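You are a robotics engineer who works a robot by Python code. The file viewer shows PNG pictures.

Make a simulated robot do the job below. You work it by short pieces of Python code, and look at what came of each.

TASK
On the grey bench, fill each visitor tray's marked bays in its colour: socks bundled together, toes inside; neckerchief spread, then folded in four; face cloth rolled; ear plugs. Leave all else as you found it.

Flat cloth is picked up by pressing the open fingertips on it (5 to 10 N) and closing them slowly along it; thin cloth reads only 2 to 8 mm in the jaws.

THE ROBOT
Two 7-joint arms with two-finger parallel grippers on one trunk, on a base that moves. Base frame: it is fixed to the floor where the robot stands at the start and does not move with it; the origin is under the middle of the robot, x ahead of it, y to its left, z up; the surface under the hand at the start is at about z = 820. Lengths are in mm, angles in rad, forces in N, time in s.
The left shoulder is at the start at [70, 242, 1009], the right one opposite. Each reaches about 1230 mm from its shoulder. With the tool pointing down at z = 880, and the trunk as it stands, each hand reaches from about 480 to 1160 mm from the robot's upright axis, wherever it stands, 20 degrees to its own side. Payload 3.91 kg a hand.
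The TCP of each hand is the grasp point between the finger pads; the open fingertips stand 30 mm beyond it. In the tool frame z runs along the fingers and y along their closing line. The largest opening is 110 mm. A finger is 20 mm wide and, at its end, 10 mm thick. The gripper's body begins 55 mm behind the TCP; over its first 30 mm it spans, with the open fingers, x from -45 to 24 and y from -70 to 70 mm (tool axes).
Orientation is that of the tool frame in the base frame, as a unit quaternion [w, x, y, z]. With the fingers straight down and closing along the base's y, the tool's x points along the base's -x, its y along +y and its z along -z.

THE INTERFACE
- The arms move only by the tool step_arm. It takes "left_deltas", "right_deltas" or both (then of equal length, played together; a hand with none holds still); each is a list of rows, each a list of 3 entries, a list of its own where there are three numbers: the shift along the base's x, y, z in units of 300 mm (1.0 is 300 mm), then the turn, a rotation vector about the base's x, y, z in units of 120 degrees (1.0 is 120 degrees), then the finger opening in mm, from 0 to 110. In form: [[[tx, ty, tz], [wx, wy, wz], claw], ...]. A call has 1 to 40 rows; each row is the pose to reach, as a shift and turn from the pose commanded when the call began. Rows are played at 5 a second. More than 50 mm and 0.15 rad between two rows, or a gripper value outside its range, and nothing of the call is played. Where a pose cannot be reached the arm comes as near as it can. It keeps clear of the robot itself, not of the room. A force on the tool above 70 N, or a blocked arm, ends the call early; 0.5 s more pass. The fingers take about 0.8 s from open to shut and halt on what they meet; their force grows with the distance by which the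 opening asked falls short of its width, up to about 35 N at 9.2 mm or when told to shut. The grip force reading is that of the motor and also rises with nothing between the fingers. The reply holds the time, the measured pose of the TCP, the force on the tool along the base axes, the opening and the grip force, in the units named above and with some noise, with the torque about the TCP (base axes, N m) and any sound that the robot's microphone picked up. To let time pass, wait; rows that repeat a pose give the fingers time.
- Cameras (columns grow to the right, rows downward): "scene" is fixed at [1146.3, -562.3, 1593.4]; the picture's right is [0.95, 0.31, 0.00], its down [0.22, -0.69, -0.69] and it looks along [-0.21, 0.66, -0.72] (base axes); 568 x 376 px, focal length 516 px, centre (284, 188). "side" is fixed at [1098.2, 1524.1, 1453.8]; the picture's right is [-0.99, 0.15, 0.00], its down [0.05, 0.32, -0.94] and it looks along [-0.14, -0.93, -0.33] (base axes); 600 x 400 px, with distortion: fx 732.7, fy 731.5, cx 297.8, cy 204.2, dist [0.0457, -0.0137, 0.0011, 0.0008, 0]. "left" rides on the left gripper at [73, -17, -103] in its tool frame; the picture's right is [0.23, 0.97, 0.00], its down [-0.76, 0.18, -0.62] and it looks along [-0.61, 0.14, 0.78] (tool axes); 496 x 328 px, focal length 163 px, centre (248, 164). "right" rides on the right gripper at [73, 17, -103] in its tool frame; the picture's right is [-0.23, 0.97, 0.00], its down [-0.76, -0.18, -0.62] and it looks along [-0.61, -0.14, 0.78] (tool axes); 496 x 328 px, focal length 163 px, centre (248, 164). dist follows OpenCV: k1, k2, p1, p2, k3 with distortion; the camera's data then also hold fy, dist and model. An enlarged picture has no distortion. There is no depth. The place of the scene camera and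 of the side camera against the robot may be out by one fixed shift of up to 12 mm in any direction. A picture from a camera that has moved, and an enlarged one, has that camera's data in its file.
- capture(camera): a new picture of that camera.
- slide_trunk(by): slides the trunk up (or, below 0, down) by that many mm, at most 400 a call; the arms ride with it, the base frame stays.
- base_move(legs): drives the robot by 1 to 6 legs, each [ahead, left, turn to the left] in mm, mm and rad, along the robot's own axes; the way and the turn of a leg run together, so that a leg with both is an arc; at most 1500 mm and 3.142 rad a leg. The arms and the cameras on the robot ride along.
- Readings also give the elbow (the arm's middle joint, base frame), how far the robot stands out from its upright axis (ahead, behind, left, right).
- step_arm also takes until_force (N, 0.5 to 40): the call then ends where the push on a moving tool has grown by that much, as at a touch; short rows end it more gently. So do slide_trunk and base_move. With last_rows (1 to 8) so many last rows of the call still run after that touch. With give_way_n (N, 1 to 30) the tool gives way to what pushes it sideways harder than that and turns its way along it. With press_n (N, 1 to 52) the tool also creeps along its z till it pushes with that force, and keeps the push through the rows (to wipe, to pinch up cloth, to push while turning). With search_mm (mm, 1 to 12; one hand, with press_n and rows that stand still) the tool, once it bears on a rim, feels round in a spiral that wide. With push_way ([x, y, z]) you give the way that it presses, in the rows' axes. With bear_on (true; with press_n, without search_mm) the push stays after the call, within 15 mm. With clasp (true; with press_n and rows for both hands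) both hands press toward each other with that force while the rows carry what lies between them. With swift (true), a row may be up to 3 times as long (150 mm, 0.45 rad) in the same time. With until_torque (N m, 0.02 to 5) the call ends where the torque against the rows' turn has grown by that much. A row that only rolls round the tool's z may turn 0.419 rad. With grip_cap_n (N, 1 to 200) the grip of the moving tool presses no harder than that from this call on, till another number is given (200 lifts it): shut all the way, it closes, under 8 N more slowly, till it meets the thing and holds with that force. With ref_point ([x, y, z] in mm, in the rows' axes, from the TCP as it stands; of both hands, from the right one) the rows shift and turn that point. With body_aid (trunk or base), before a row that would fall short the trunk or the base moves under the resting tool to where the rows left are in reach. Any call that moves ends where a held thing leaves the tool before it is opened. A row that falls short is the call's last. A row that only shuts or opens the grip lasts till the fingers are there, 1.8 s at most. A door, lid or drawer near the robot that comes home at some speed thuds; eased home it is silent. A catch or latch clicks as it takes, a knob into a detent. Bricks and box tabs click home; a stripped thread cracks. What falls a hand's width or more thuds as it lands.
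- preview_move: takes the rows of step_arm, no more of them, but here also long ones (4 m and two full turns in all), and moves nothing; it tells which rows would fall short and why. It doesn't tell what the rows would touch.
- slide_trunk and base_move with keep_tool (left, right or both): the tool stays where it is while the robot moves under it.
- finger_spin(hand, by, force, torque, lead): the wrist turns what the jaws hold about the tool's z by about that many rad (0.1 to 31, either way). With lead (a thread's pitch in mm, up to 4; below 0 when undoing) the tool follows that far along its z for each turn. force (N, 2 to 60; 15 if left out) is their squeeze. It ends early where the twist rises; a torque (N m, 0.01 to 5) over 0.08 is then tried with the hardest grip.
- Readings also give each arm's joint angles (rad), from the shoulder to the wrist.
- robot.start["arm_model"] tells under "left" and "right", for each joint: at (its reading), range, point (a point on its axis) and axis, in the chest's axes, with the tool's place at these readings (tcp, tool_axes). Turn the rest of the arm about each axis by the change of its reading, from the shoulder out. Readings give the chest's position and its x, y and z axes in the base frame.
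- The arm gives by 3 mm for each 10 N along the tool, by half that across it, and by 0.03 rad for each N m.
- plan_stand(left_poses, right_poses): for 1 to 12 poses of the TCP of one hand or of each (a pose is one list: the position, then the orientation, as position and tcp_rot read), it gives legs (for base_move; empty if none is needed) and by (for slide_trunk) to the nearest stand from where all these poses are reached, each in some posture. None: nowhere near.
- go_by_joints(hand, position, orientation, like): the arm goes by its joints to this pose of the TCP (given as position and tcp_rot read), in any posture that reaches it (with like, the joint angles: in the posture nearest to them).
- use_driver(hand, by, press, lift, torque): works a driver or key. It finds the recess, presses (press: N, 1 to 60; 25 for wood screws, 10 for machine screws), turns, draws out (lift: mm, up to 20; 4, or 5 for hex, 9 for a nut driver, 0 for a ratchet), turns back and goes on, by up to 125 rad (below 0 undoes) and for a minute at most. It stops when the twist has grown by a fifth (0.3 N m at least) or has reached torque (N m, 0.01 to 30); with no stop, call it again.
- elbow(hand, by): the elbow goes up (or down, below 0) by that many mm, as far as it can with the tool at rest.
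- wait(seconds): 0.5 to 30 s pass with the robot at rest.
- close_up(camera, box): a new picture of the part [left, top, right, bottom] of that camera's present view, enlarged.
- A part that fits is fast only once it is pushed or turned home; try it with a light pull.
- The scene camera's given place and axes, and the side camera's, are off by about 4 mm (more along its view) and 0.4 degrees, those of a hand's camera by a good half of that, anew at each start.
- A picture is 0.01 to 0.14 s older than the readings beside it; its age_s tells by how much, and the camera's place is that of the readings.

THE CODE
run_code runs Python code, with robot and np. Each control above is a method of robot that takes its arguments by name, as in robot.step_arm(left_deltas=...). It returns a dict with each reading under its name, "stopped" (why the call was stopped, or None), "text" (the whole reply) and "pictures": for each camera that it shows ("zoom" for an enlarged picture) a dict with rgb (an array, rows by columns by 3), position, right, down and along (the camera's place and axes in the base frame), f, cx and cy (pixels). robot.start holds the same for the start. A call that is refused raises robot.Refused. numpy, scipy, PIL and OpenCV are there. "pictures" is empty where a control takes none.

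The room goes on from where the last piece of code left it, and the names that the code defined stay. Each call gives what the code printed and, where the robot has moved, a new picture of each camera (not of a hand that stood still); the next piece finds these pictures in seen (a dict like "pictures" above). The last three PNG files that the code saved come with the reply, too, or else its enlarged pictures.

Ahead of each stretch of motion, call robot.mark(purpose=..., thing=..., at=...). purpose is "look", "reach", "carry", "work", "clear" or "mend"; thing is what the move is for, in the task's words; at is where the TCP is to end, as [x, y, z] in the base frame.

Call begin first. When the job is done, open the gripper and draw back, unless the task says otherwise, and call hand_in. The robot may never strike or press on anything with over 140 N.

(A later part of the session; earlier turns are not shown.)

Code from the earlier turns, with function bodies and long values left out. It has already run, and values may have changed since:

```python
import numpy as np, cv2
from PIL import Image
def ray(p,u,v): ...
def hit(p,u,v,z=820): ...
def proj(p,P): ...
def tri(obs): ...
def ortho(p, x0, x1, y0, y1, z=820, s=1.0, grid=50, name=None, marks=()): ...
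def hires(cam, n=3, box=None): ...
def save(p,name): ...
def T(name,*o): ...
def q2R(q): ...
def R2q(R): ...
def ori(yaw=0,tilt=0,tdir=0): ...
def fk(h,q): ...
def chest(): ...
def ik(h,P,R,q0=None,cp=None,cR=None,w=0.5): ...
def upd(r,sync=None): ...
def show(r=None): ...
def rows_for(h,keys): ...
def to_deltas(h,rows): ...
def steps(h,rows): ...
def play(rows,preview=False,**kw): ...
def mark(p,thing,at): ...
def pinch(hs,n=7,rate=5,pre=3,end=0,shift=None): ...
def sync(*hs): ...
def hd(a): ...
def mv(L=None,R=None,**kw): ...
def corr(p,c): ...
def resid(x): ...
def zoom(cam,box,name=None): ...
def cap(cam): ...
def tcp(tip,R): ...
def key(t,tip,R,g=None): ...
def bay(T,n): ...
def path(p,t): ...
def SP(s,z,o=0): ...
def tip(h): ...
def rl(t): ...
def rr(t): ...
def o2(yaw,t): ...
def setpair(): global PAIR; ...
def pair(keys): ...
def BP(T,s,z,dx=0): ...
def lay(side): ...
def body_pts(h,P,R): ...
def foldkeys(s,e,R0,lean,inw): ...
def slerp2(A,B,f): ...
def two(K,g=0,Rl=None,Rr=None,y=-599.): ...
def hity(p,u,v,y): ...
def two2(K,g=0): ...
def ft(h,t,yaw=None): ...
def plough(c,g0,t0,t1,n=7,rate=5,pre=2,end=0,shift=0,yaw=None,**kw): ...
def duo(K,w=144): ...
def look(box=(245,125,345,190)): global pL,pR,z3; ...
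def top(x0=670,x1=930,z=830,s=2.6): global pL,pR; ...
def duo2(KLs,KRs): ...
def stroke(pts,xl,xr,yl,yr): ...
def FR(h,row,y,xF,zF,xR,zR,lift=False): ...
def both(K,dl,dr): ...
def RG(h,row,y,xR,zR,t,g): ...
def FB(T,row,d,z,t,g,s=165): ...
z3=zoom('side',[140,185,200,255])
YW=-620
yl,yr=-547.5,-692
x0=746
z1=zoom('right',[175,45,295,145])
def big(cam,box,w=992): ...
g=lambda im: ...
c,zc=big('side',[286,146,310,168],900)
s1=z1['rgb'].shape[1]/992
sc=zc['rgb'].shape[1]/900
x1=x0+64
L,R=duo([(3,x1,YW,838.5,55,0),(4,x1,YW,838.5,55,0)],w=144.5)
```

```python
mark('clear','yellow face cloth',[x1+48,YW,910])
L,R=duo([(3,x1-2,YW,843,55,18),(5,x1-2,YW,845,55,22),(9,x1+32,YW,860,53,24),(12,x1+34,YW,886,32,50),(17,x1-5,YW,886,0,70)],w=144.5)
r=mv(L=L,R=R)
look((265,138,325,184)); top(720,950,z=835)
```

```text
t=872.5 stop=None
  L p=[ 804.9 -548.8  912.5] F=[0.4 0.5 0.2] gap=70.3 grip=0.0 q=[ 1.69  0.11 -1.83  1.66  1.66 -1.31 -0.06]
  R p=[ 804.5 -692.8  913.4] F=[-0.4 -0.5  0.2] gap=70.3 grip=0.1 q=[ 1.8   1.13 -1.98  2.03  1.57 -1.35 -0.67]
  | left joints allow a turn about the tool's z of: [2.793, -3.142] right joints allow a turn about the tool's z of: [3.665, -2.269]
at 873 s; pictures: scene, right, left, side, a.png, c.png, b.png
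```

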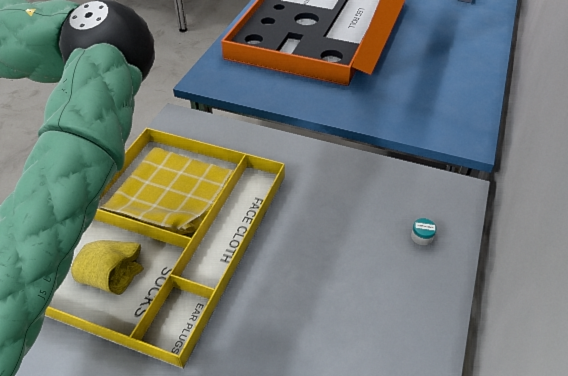

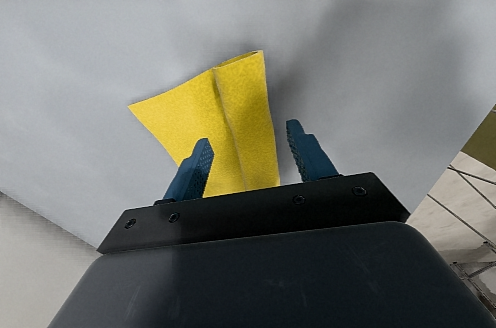

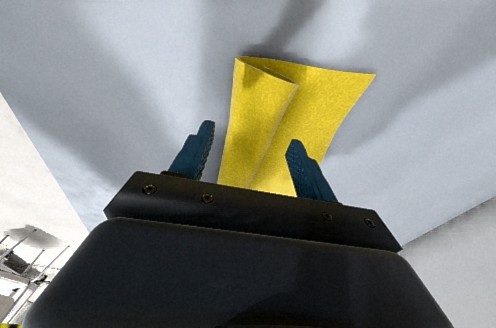

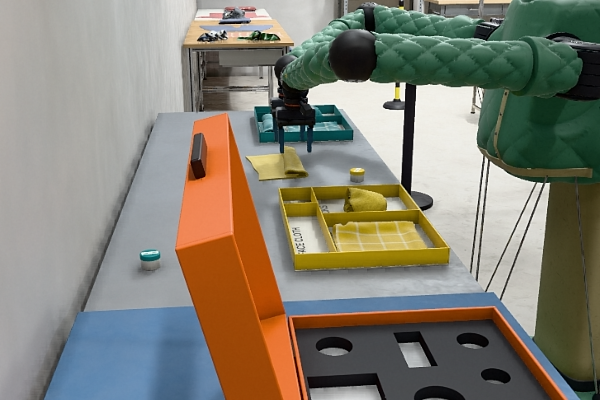

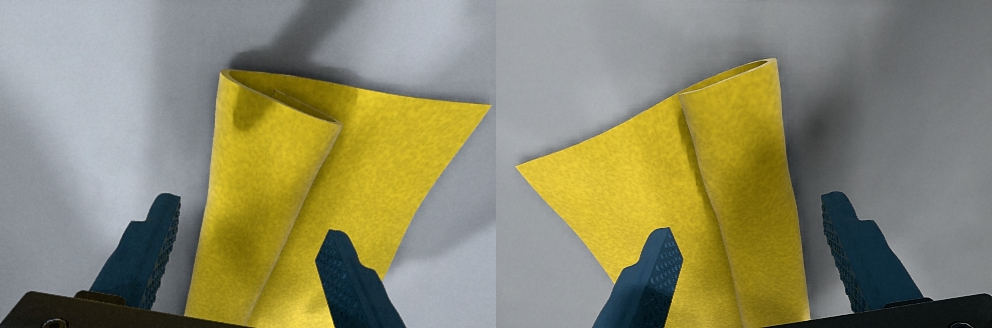

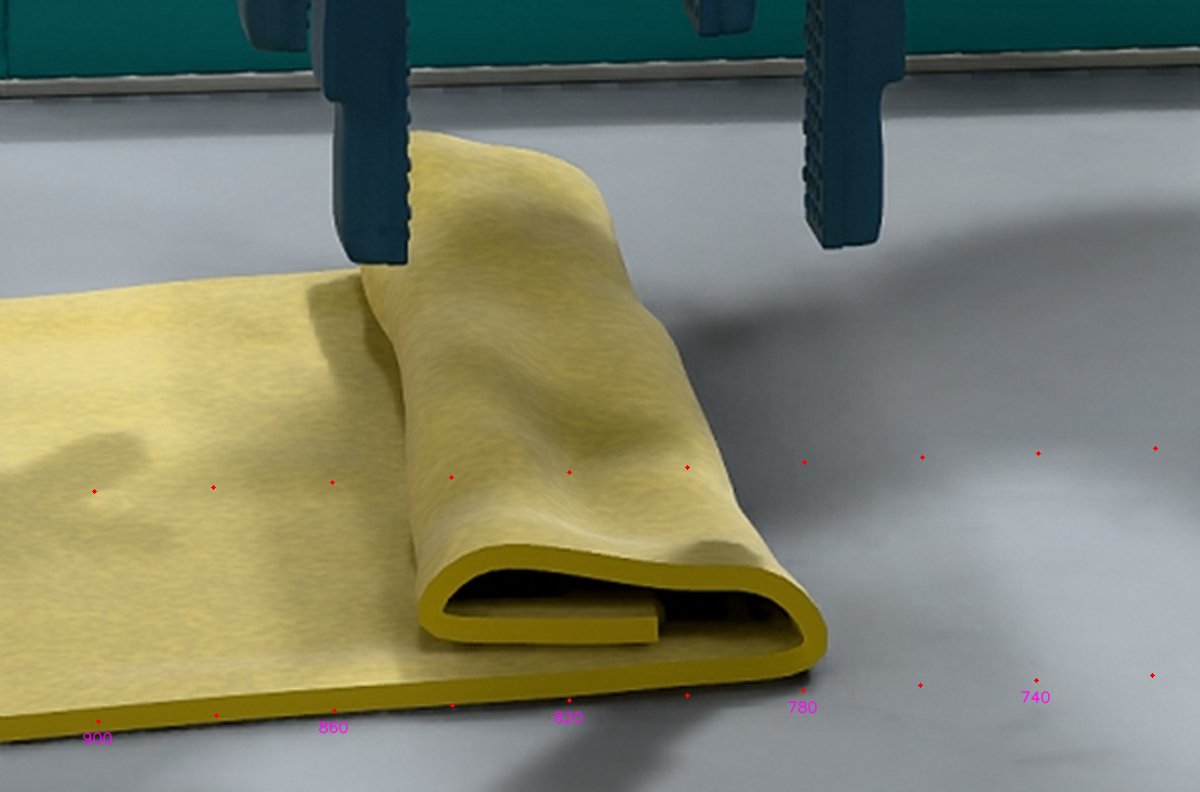

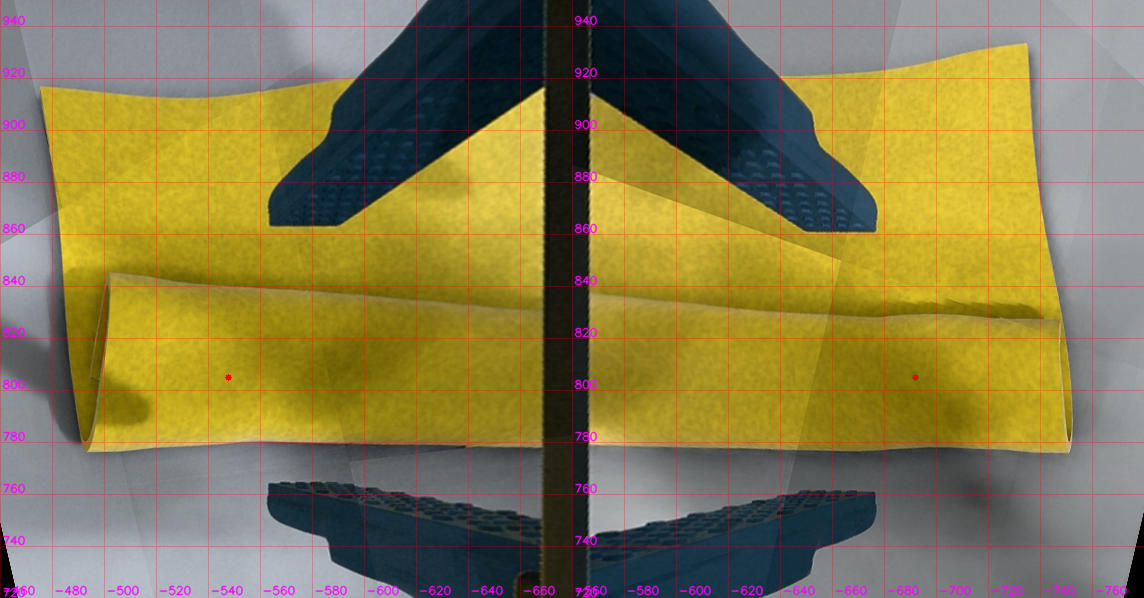

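```python
a,za=big('right',[195,35,280,92],1000); Image.fromarray(g(a)).save('a.png'); print(za['position'])
sc=za['rgb'].shape[1]/1000
c,zc=big('side',[278,143,308,163],900); Image.fromarray(g(c)).save('b.png')
s2=zc['rgb'].shape[1]/900
```

```text
[ 785.81 -766.65 1018.32]
at 873 s; pictures: a.png, b.png
```

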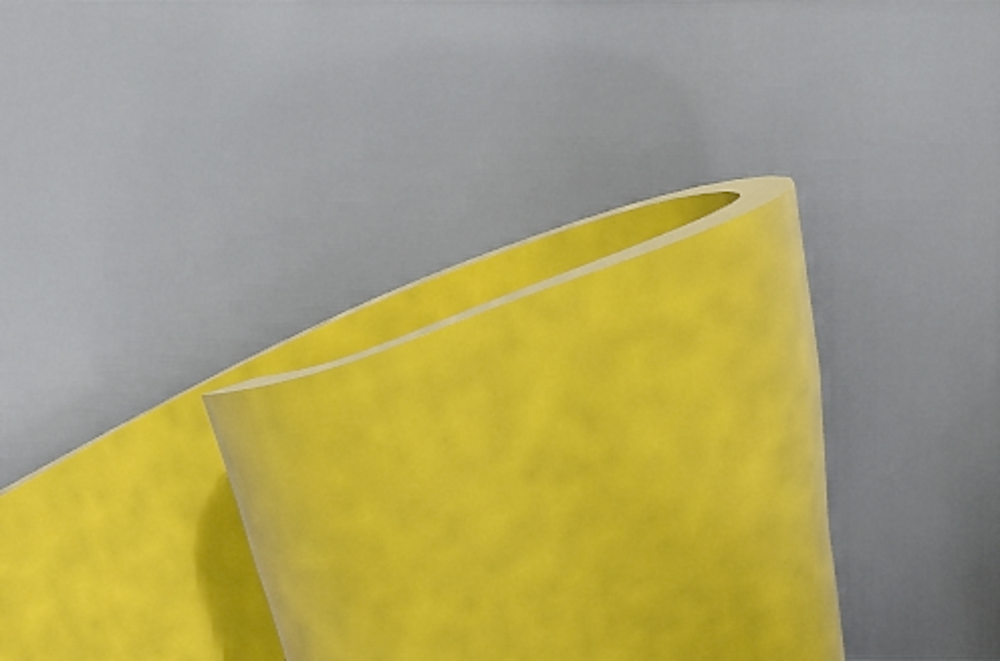

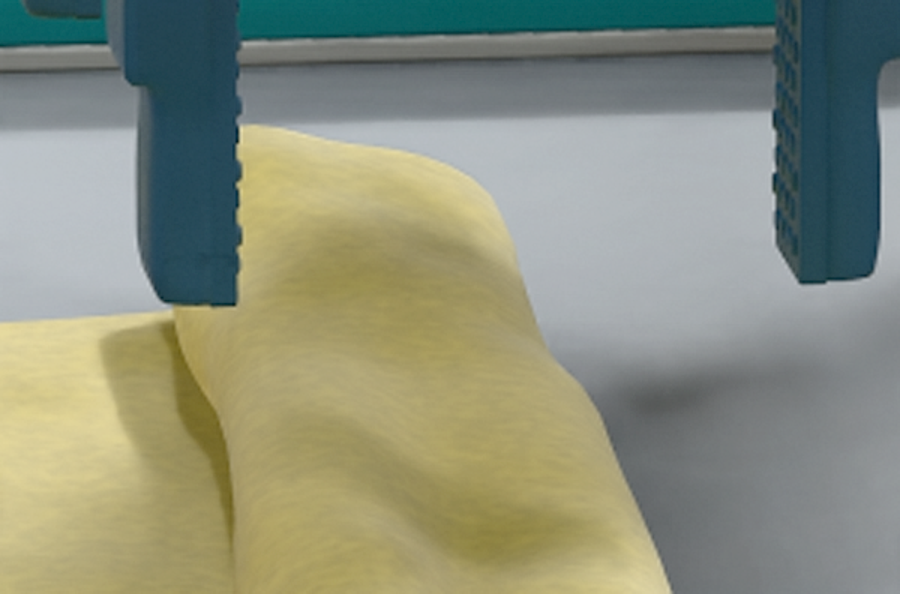

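```python
ZO=3.0
mark('work','yellow face cloth',[798,YW,859])
L=[FR('left',t,yl,a,b,c,d) for t,a,b,c,d in [(3,848,855,770,855),(6,847,829.5,772,829.5),(7,847,829,773,829),(13,821,829,776,829),(14,821,829,776,829)]]
R=[FR('right',t,yr,a,b,c,d) for t,a,b,c,d in [(3,839,855,769,855),(6,837,829.5,771,829.5),(7,837,829,772,829),(13,819,829,775,829),(14,819,829,775,829)]]
r=mv(L=L,R=R)
look((265,138,325,184))
```

```text
t=881.1 stop=None
  L p=[ 799.1 -549.2  858.9] F=[ 0.5  0.7 -0.1] gap=45.4 grip=0.0 q=[ 1.64  0.09 -1.87  1.65  1.61 -1.27 -0.04]
  R p=[ 796.4 -693.   858.8] F=[ 0.  -0.3  0.1] gap=44.4 grip=0.1 q=[ 1.75  1.12 -2.03  2.03  1.5  -1.27 -0.65]
  | left joints allow a turn about the tool's z of: [2.793, -2.967] right joints allow a turn about the tool's z of: [3.665, -2.269]
at 881 s; pictures: scene, right, left, side, a.png, c.png
```

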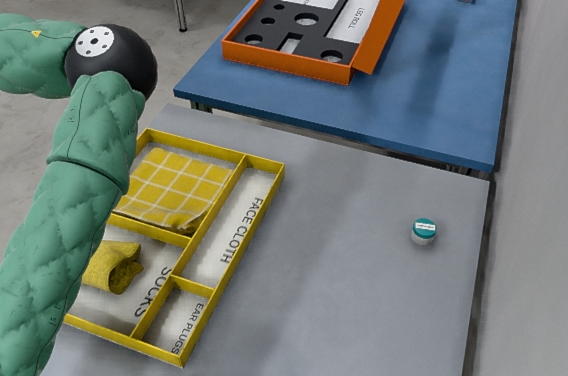

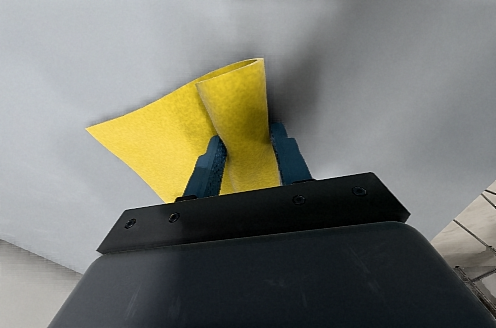

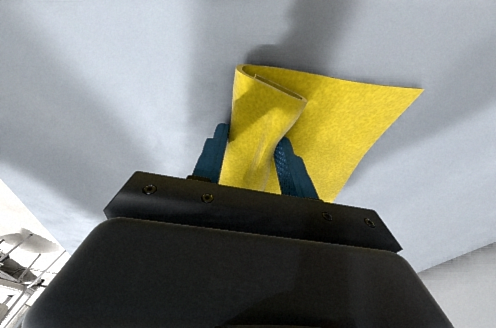

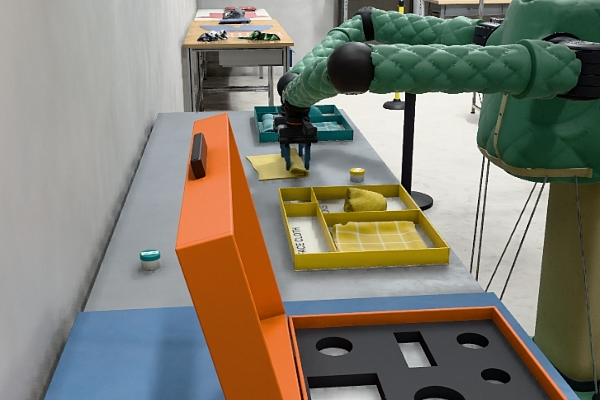

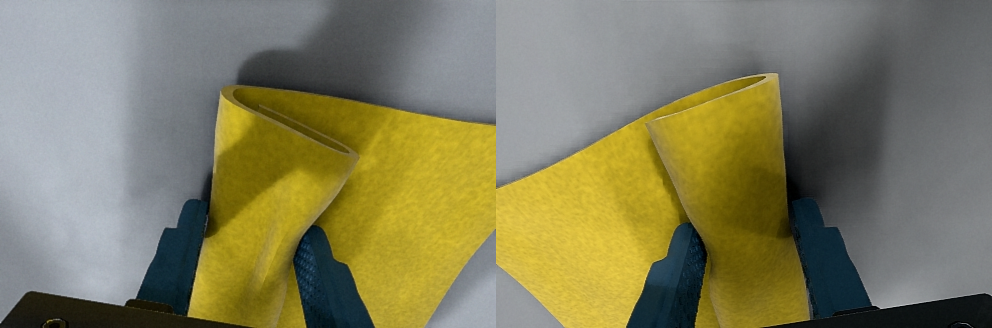

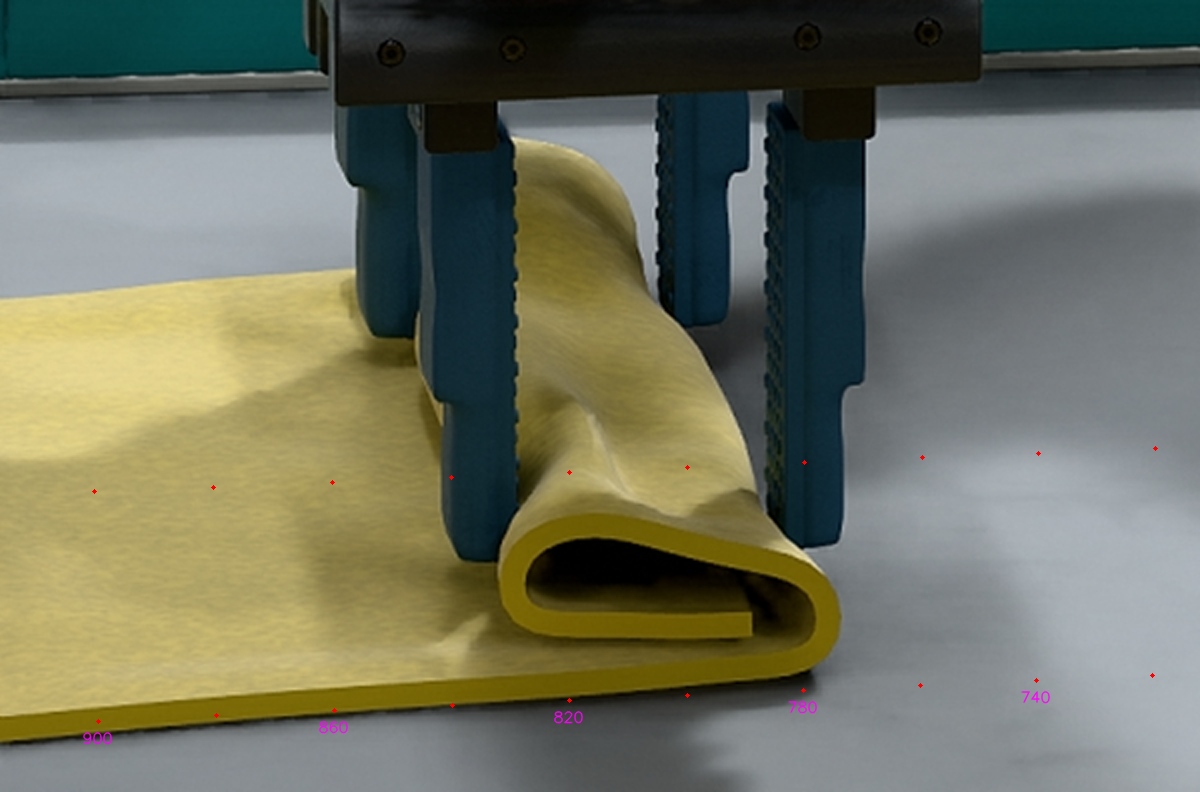

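```python
mark('work','yellow face cloth',[838,YW,862])
L,R=both([(2,815,829,776,829),(3,815,829,776,829),(5,830,831,772,829),(9,872,832,767,828),(11,875,826,767,827),(12,875,823.5,767,827)],0,0)
r=mv(L=L,R=R)
L,R=both([(2,875,823.5,776,829),(5,875,823.5,785,838),(8,875,823.5,800,842)],0,0)
r=mv(L=L,R=R)
look((265,138,325,184))
```

```text
t=883.9 stop=None
  L p=[ 821.5 -549.4  855.8] F=[0.3 1.1 2.4] gap=108.2 grip=0.0 q=[ 1.63  0.09 -1.87  1.58  1.65 -1.28 -0.1 ]
  R p=[ 821.  -692.8  855.9] F=[-0.2 -0.1  0.7] gap=105.6 grip=0.4 q=[ 1.73  1.08 -2.01  1.96  1.55 -1.28 -0.7 ]
  | left joints allow a turn about the tool's z of: [2.793, -3.142] right joints allow a turn about the tool's z of: [3.665, -2.269]
t=886.0 stop=None
  L p=[ 843.8 -548.9  863.5] F=[-0.5  0.7  2.5] gap=76.8 grip=0.1 q=[ 1.58  0.08 -1.8   1.44  1.82 -1.38 -0.26]
  R p=[ 843.2 -692.6  863.3] F=[-0.3  0.1  1.4] gap=77.3 grip=0.1 q=[ 1.72  1.   -2.    1.82  1.73 -1.41 -0.8 ]
  | left joints allow a turn about the tool's z of: [2.618, -3.665] right joints allow a turn about the tool's z of: [3.84, -2.094]
at 886 s; pictures: scene, right, left, side, a.png, c.png
```

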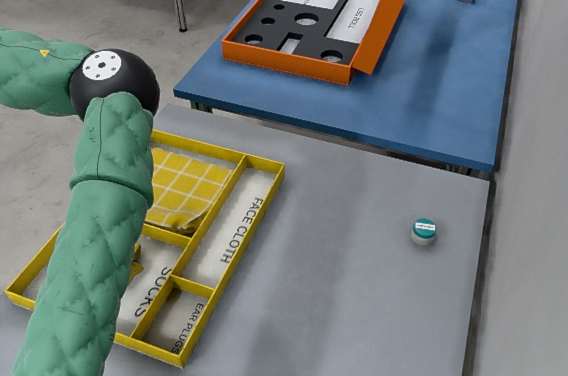

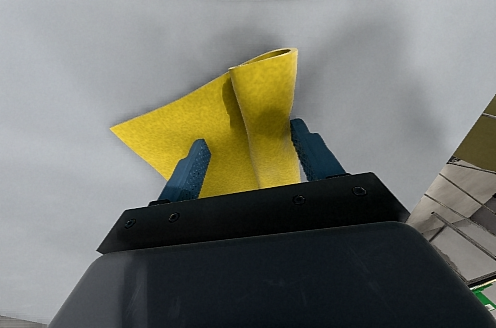

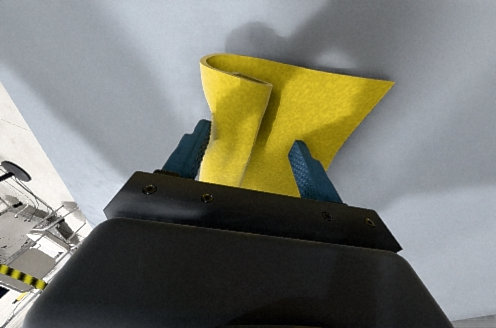

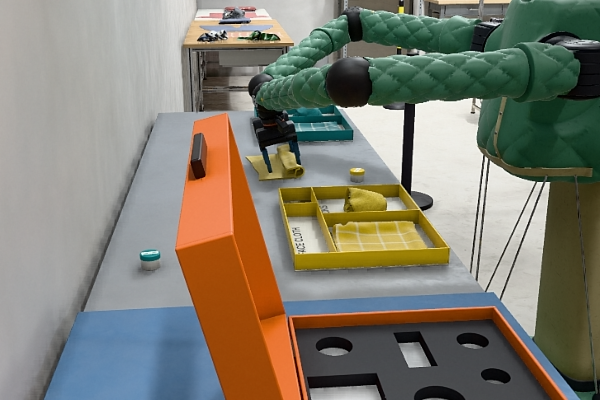

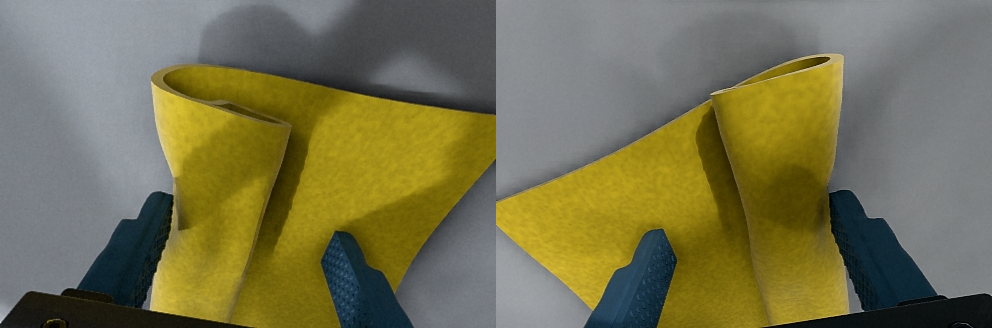

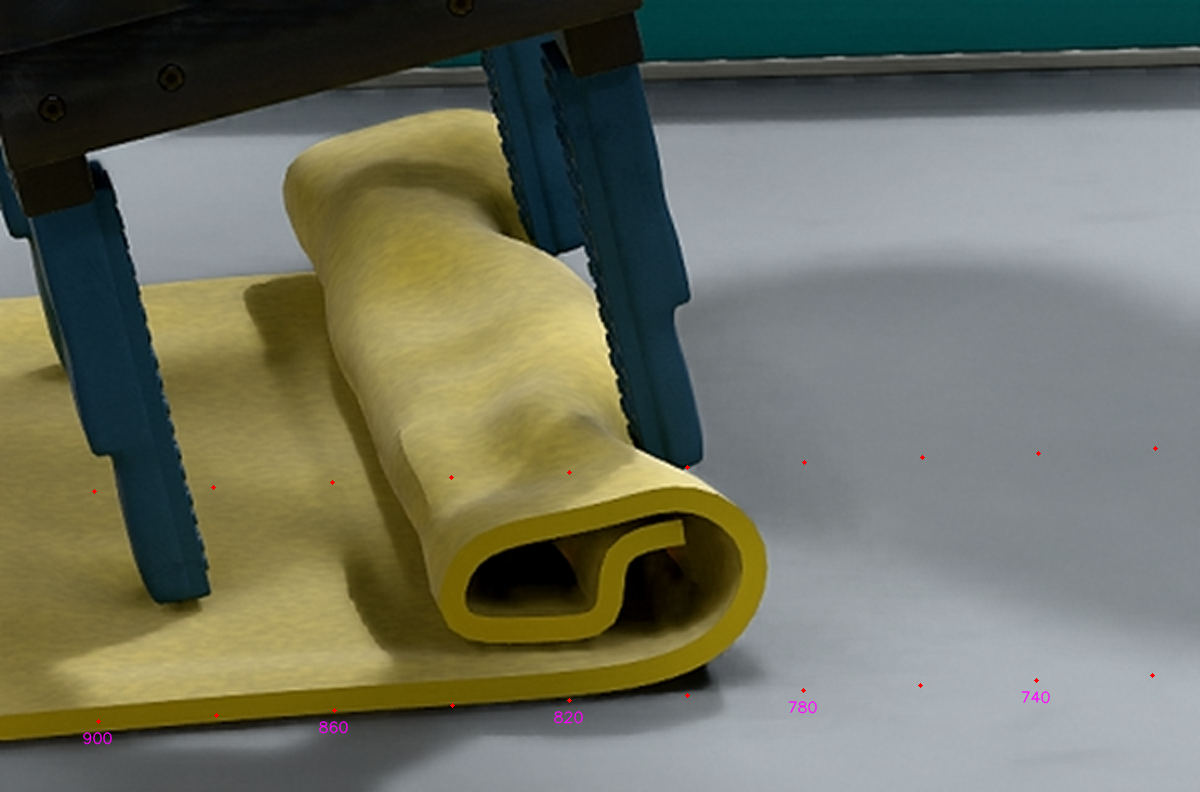

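```python
mark('work','yellow face cloth',[868,YW,862])
L,R=both([(4,875,823.5,819,844),(8,875,823.5,837,846)],0,0)
r=mv(L=L,R=R)
look((265,138,325,184))
```

```text
t=887.9 stop=None
  L p=[ 869.8 -549.3  864.2] F=[-0.5  1.4  4.6] gap=42.2 grip=0.1 q=[ 1.51  0.04 -1.75  1.23  2.   -1.56 -0.42]
  R p=[ 868.6 -692.4  864. ] F=[ 0.2 -0.4  1.9] gap=42.2 grip=0.0 q=[ 1.7   0.89 -2.01  1.63  1.93 -1.59 -0.9 ]
  | left joints allow a turn about the tool's z of: [2.618, -3.84] right joints allow a turn about the tool's z of: [4.014, -2.094]
at 888 s; pictures: scene, right, left, side, a.png, c.png
```

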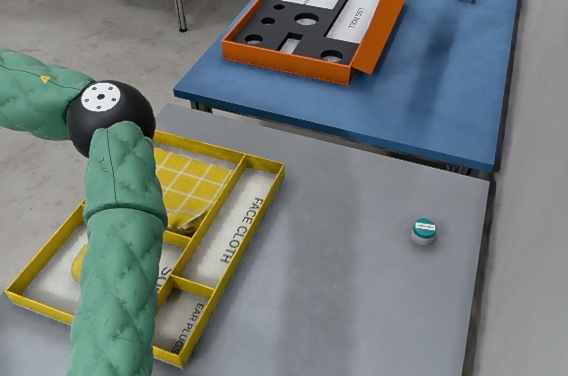

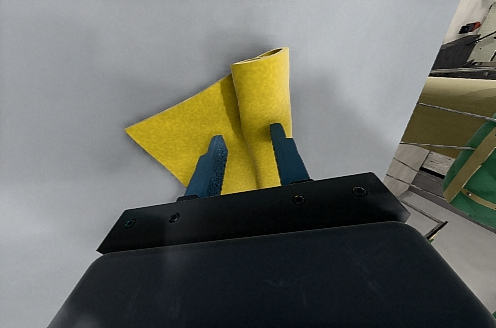

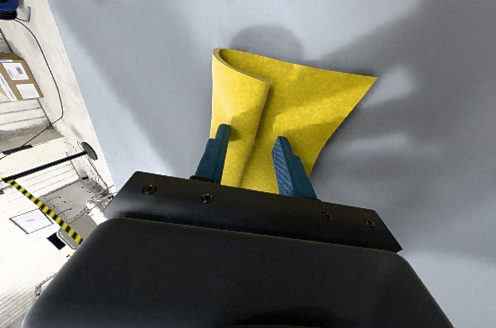

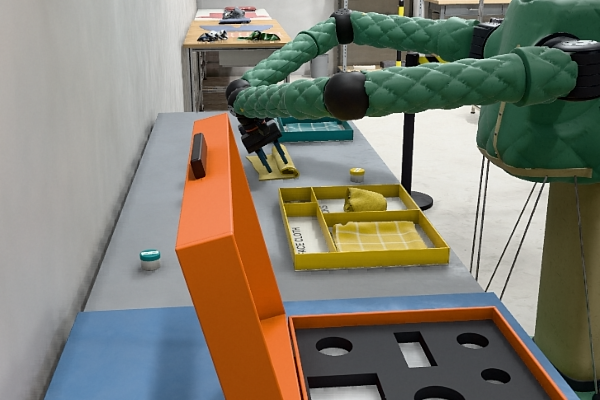

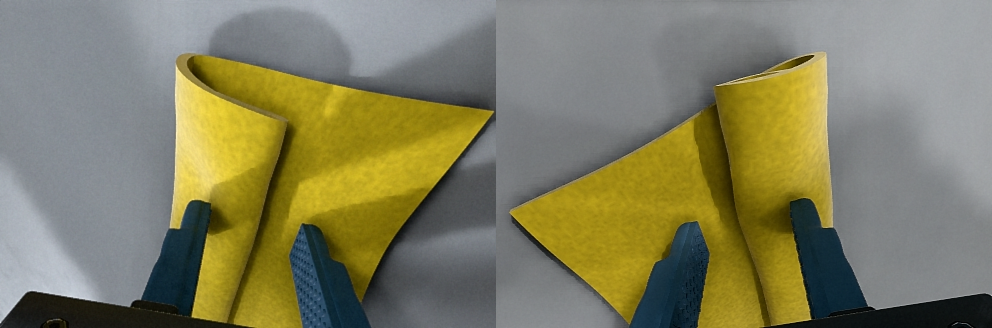

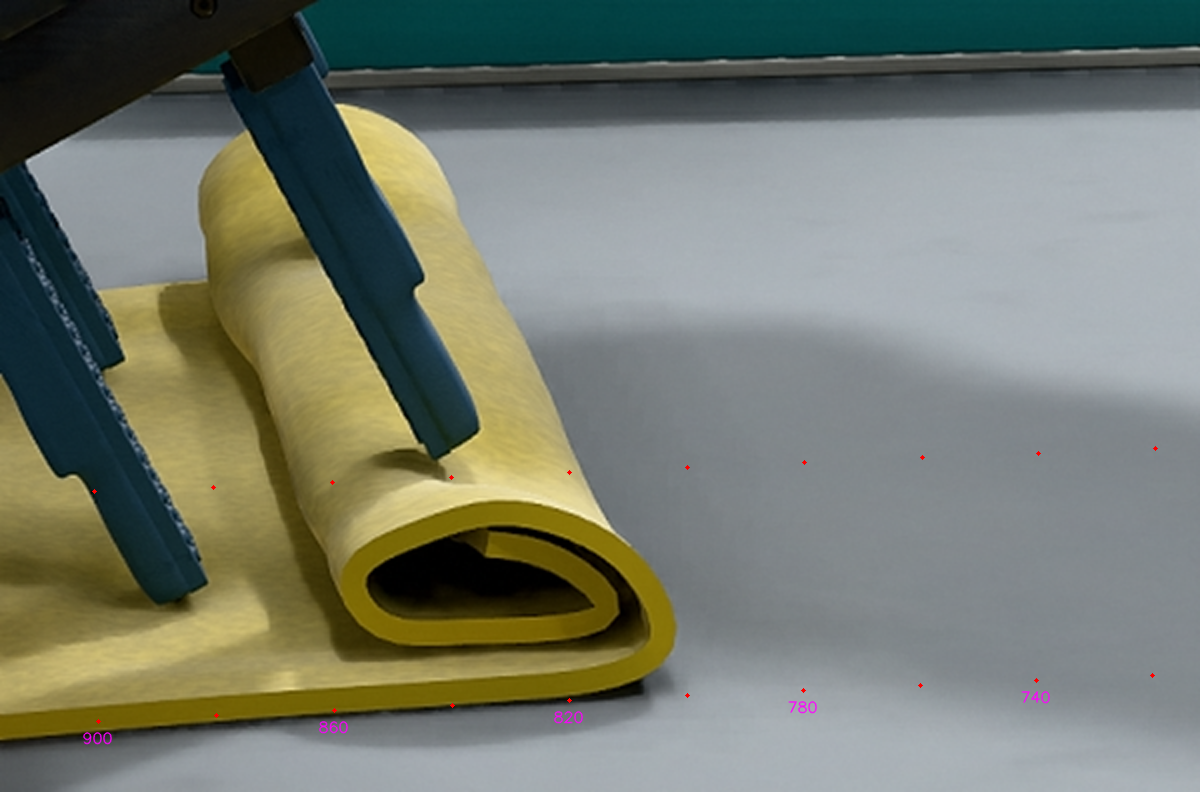

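```python
top(770,960,z=835,s=3); Image.open('b.png').save('a.png'); top(770,960,z=824,s=3)
sc=z3['rgb'].shape[1]/1200
for uv,y in [((340,104),-750),((200,190),-750),((458,215),-750),((495,502),-497),((677,628),-495)]:
    print(uv,np.round(hity(z3,uv[0]*sc,uv[1]*sc,y),1))
```

```text
(340, 104) [ 826.6 -750.   858.2]
(200, 190) [ 853.2 -750.   842.7]
(458, 215) [ 804.5 -750.   836. ]
(495, 502) [ 831.8 -497.   853.5]
(677, 628) [ 801.1 -495.   830.6]
at 888 s; pictures: a.png, b.png
```

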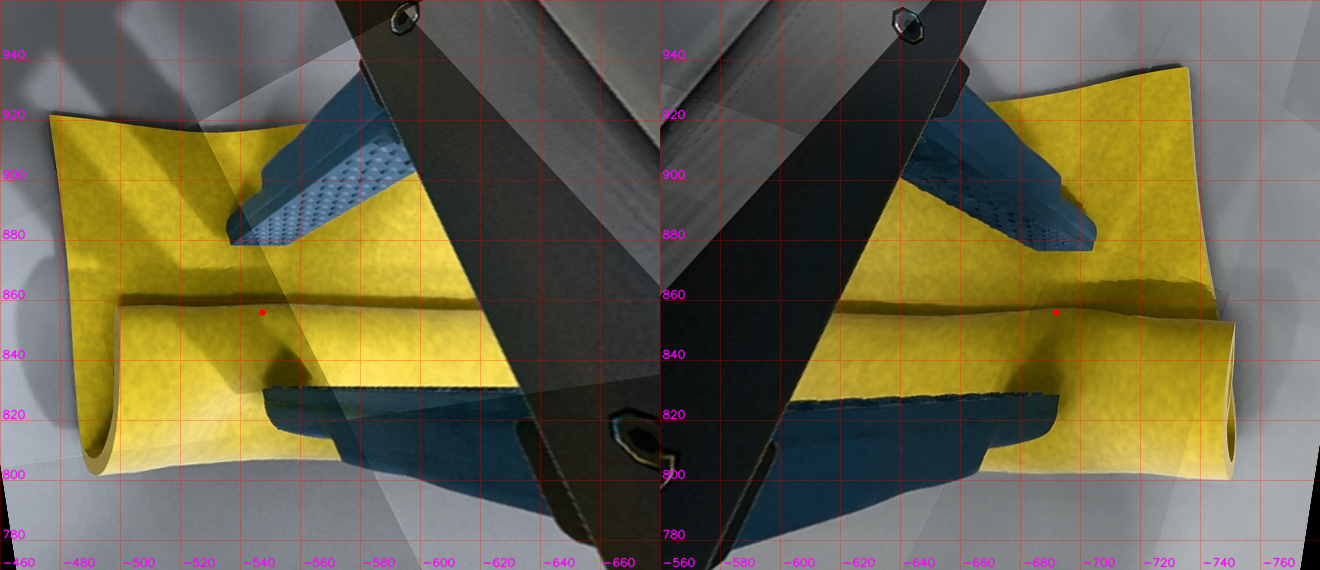

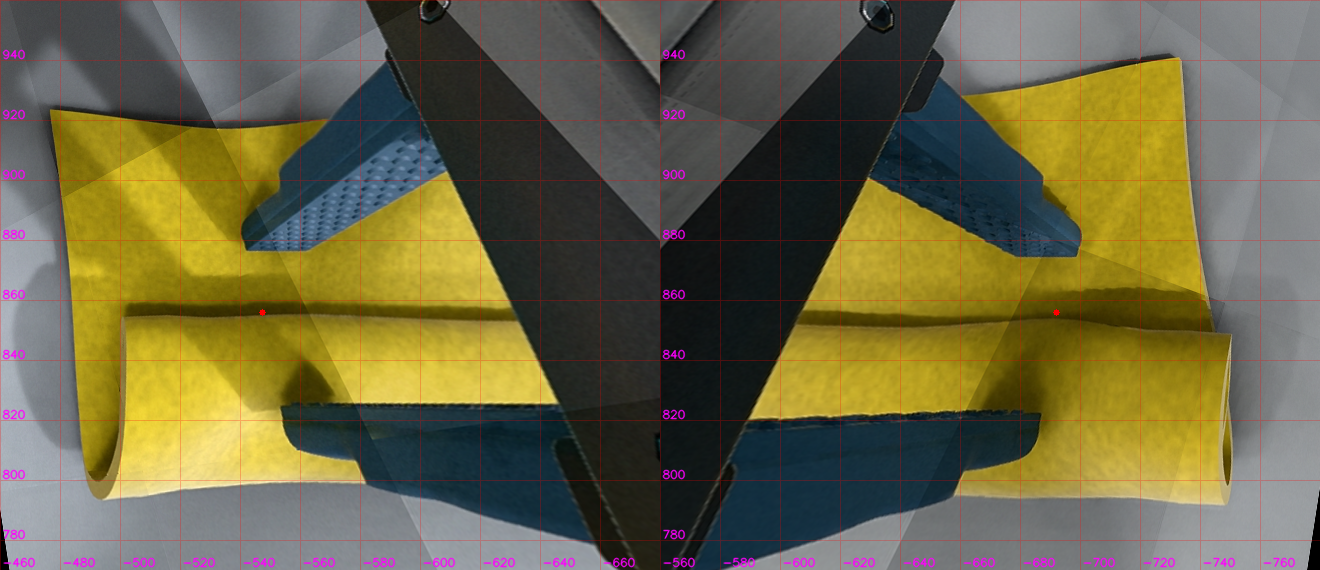

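```python
mark('work','yellow face cloth',[850,YW,888])
L,R=both([(2,877,835,839,859),(4,881,851,838,876),(8,899,855,796,873),(10,902,850,795,858)],0,-2)
r=mv(L=L,R=R)
look((262,138,322,184)); top(770,960,z=833,s=3)
```

```text
t=890.9 stop=None
  L p=[ 850.1 -548.4  883.8] F=[0.5 1.  0.1] gap=107.3 grip=0.0 q=[ 1.65  0.08 -1.84  1.51  1.73 -1.32 -0.2 ]
  R p=[ 849.2 -692.8  883.8] F=[-0.4 -0.4 -0.3] gap=109.4 grip=0.0 q=[ 1.77  1.03 -2.01  1.88  1.63 -1.34 -0.75]
  | left joints allow a turn about the tool's z of: [2.793, -3.316] right joints allow a turn about the tool's z of: [3.665, -2.094]
at 891 s; pictures: scene, right, left, side, a.png, c.png, b.png
```

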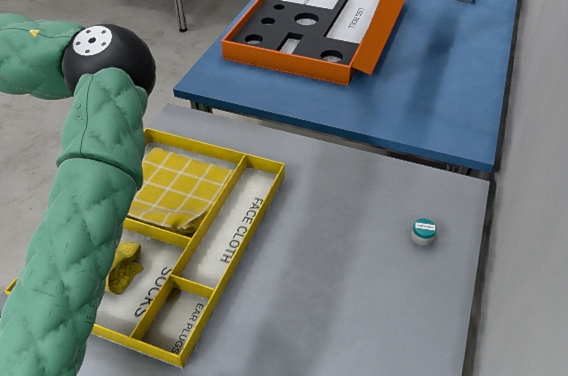

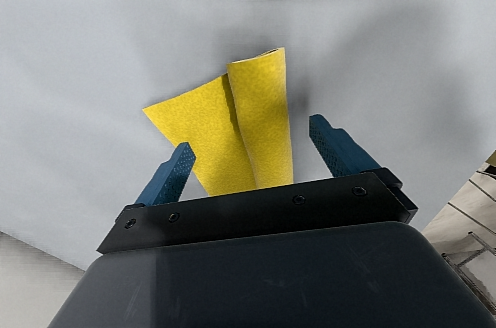

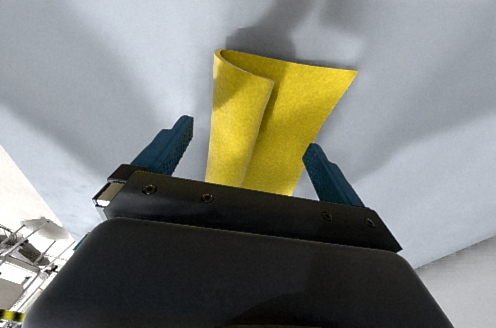

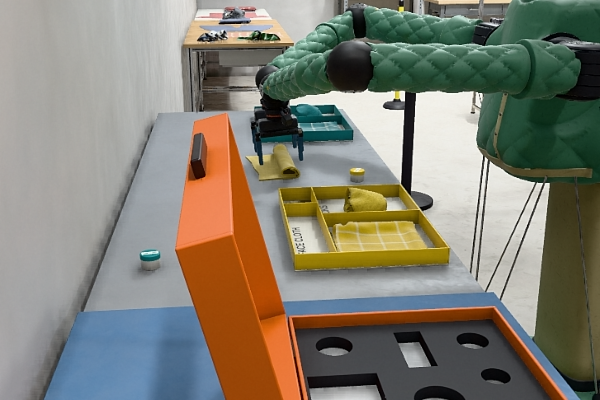

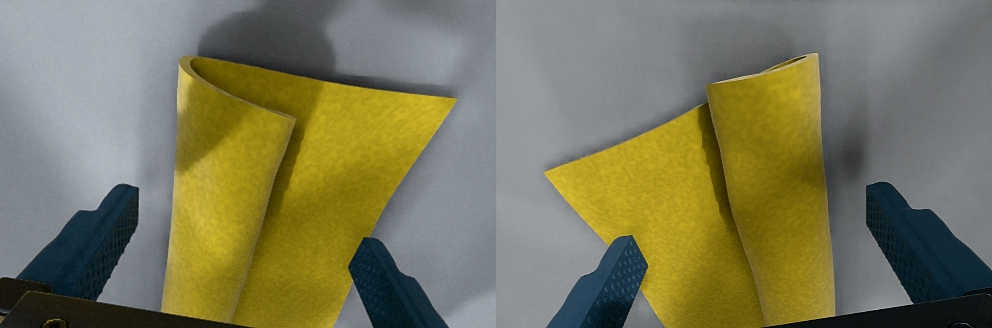

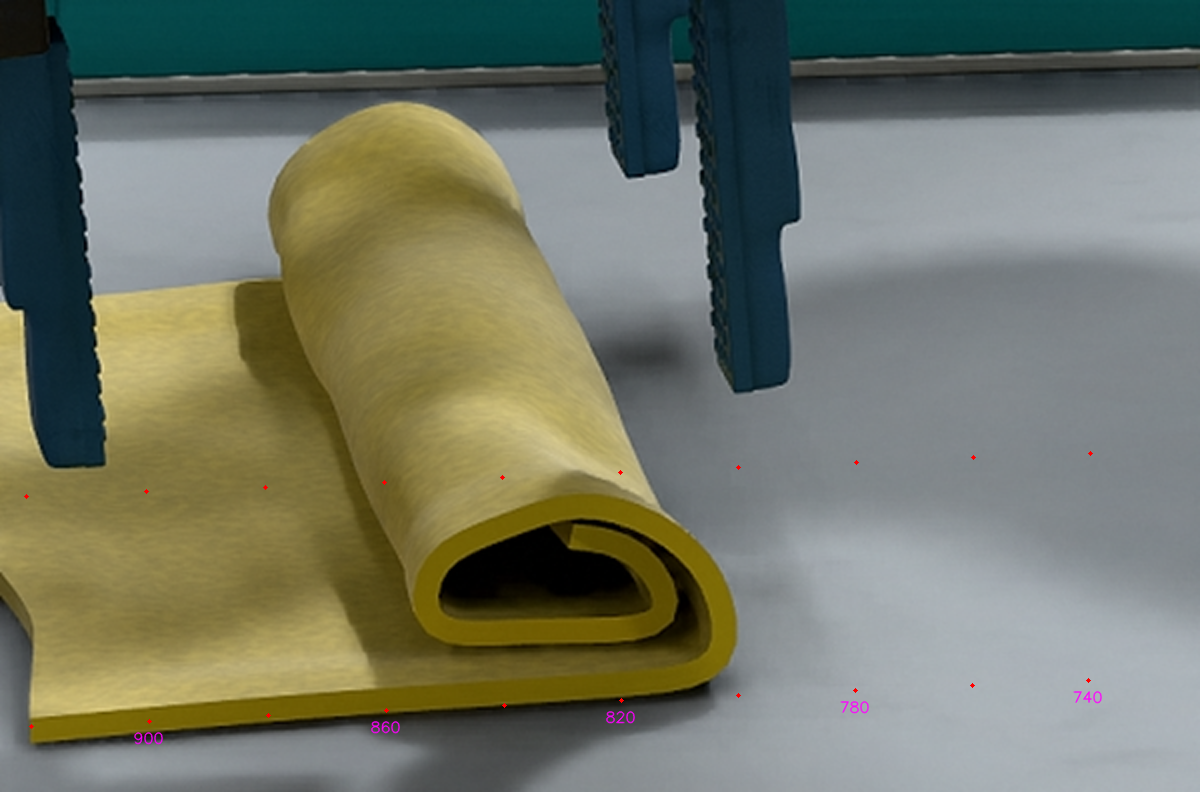

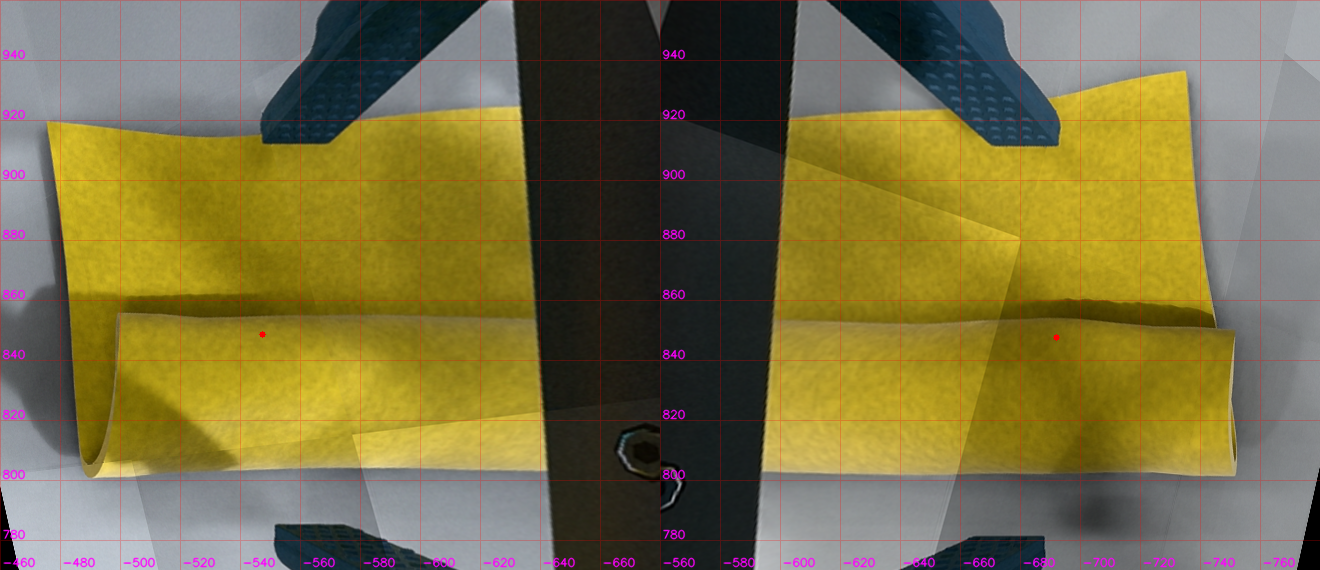

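```python
mark('work','yellow face cloth',[900,YW,862])
L,R=both([(3,904,829,796,830),(5,904,823.5,796,827),(7,904,823.5,804,829),(10,904,823.5,813,838),(13,904,823.5,828,842),(17,904,823.5,847,844),(21,904,823.5,868,846)],0,0)
r=mv(L=L,R=R)
look((255,138,315,184)); top(790,980,z=833,s=3)
```

```text
t=895.6 stop=None
  L p=[ 899.4 -548.2  864.1] F=[0.1 0.3 3.2] gap=40.8 grip=0.1 q=[ 1.51  0.   -1.75  1.13  2.02 -1.6  -0.49]
  R p=[ 899.9 -692.7  863.6] F=[-1.1 -0.9  2.9] gap=40.1 grip=0.0 q=[ 1.68  0.84 -2.    1.53  1.96 -1.62 -0.95]
  | left joints allow a turn about the tool's z of: [2.443, -3.84] right joints allow a turn about the tool's z of: [4.014, -2.094]
at 896 s; pictures: scene, right, left, side, a.png, c.png, b.png
```

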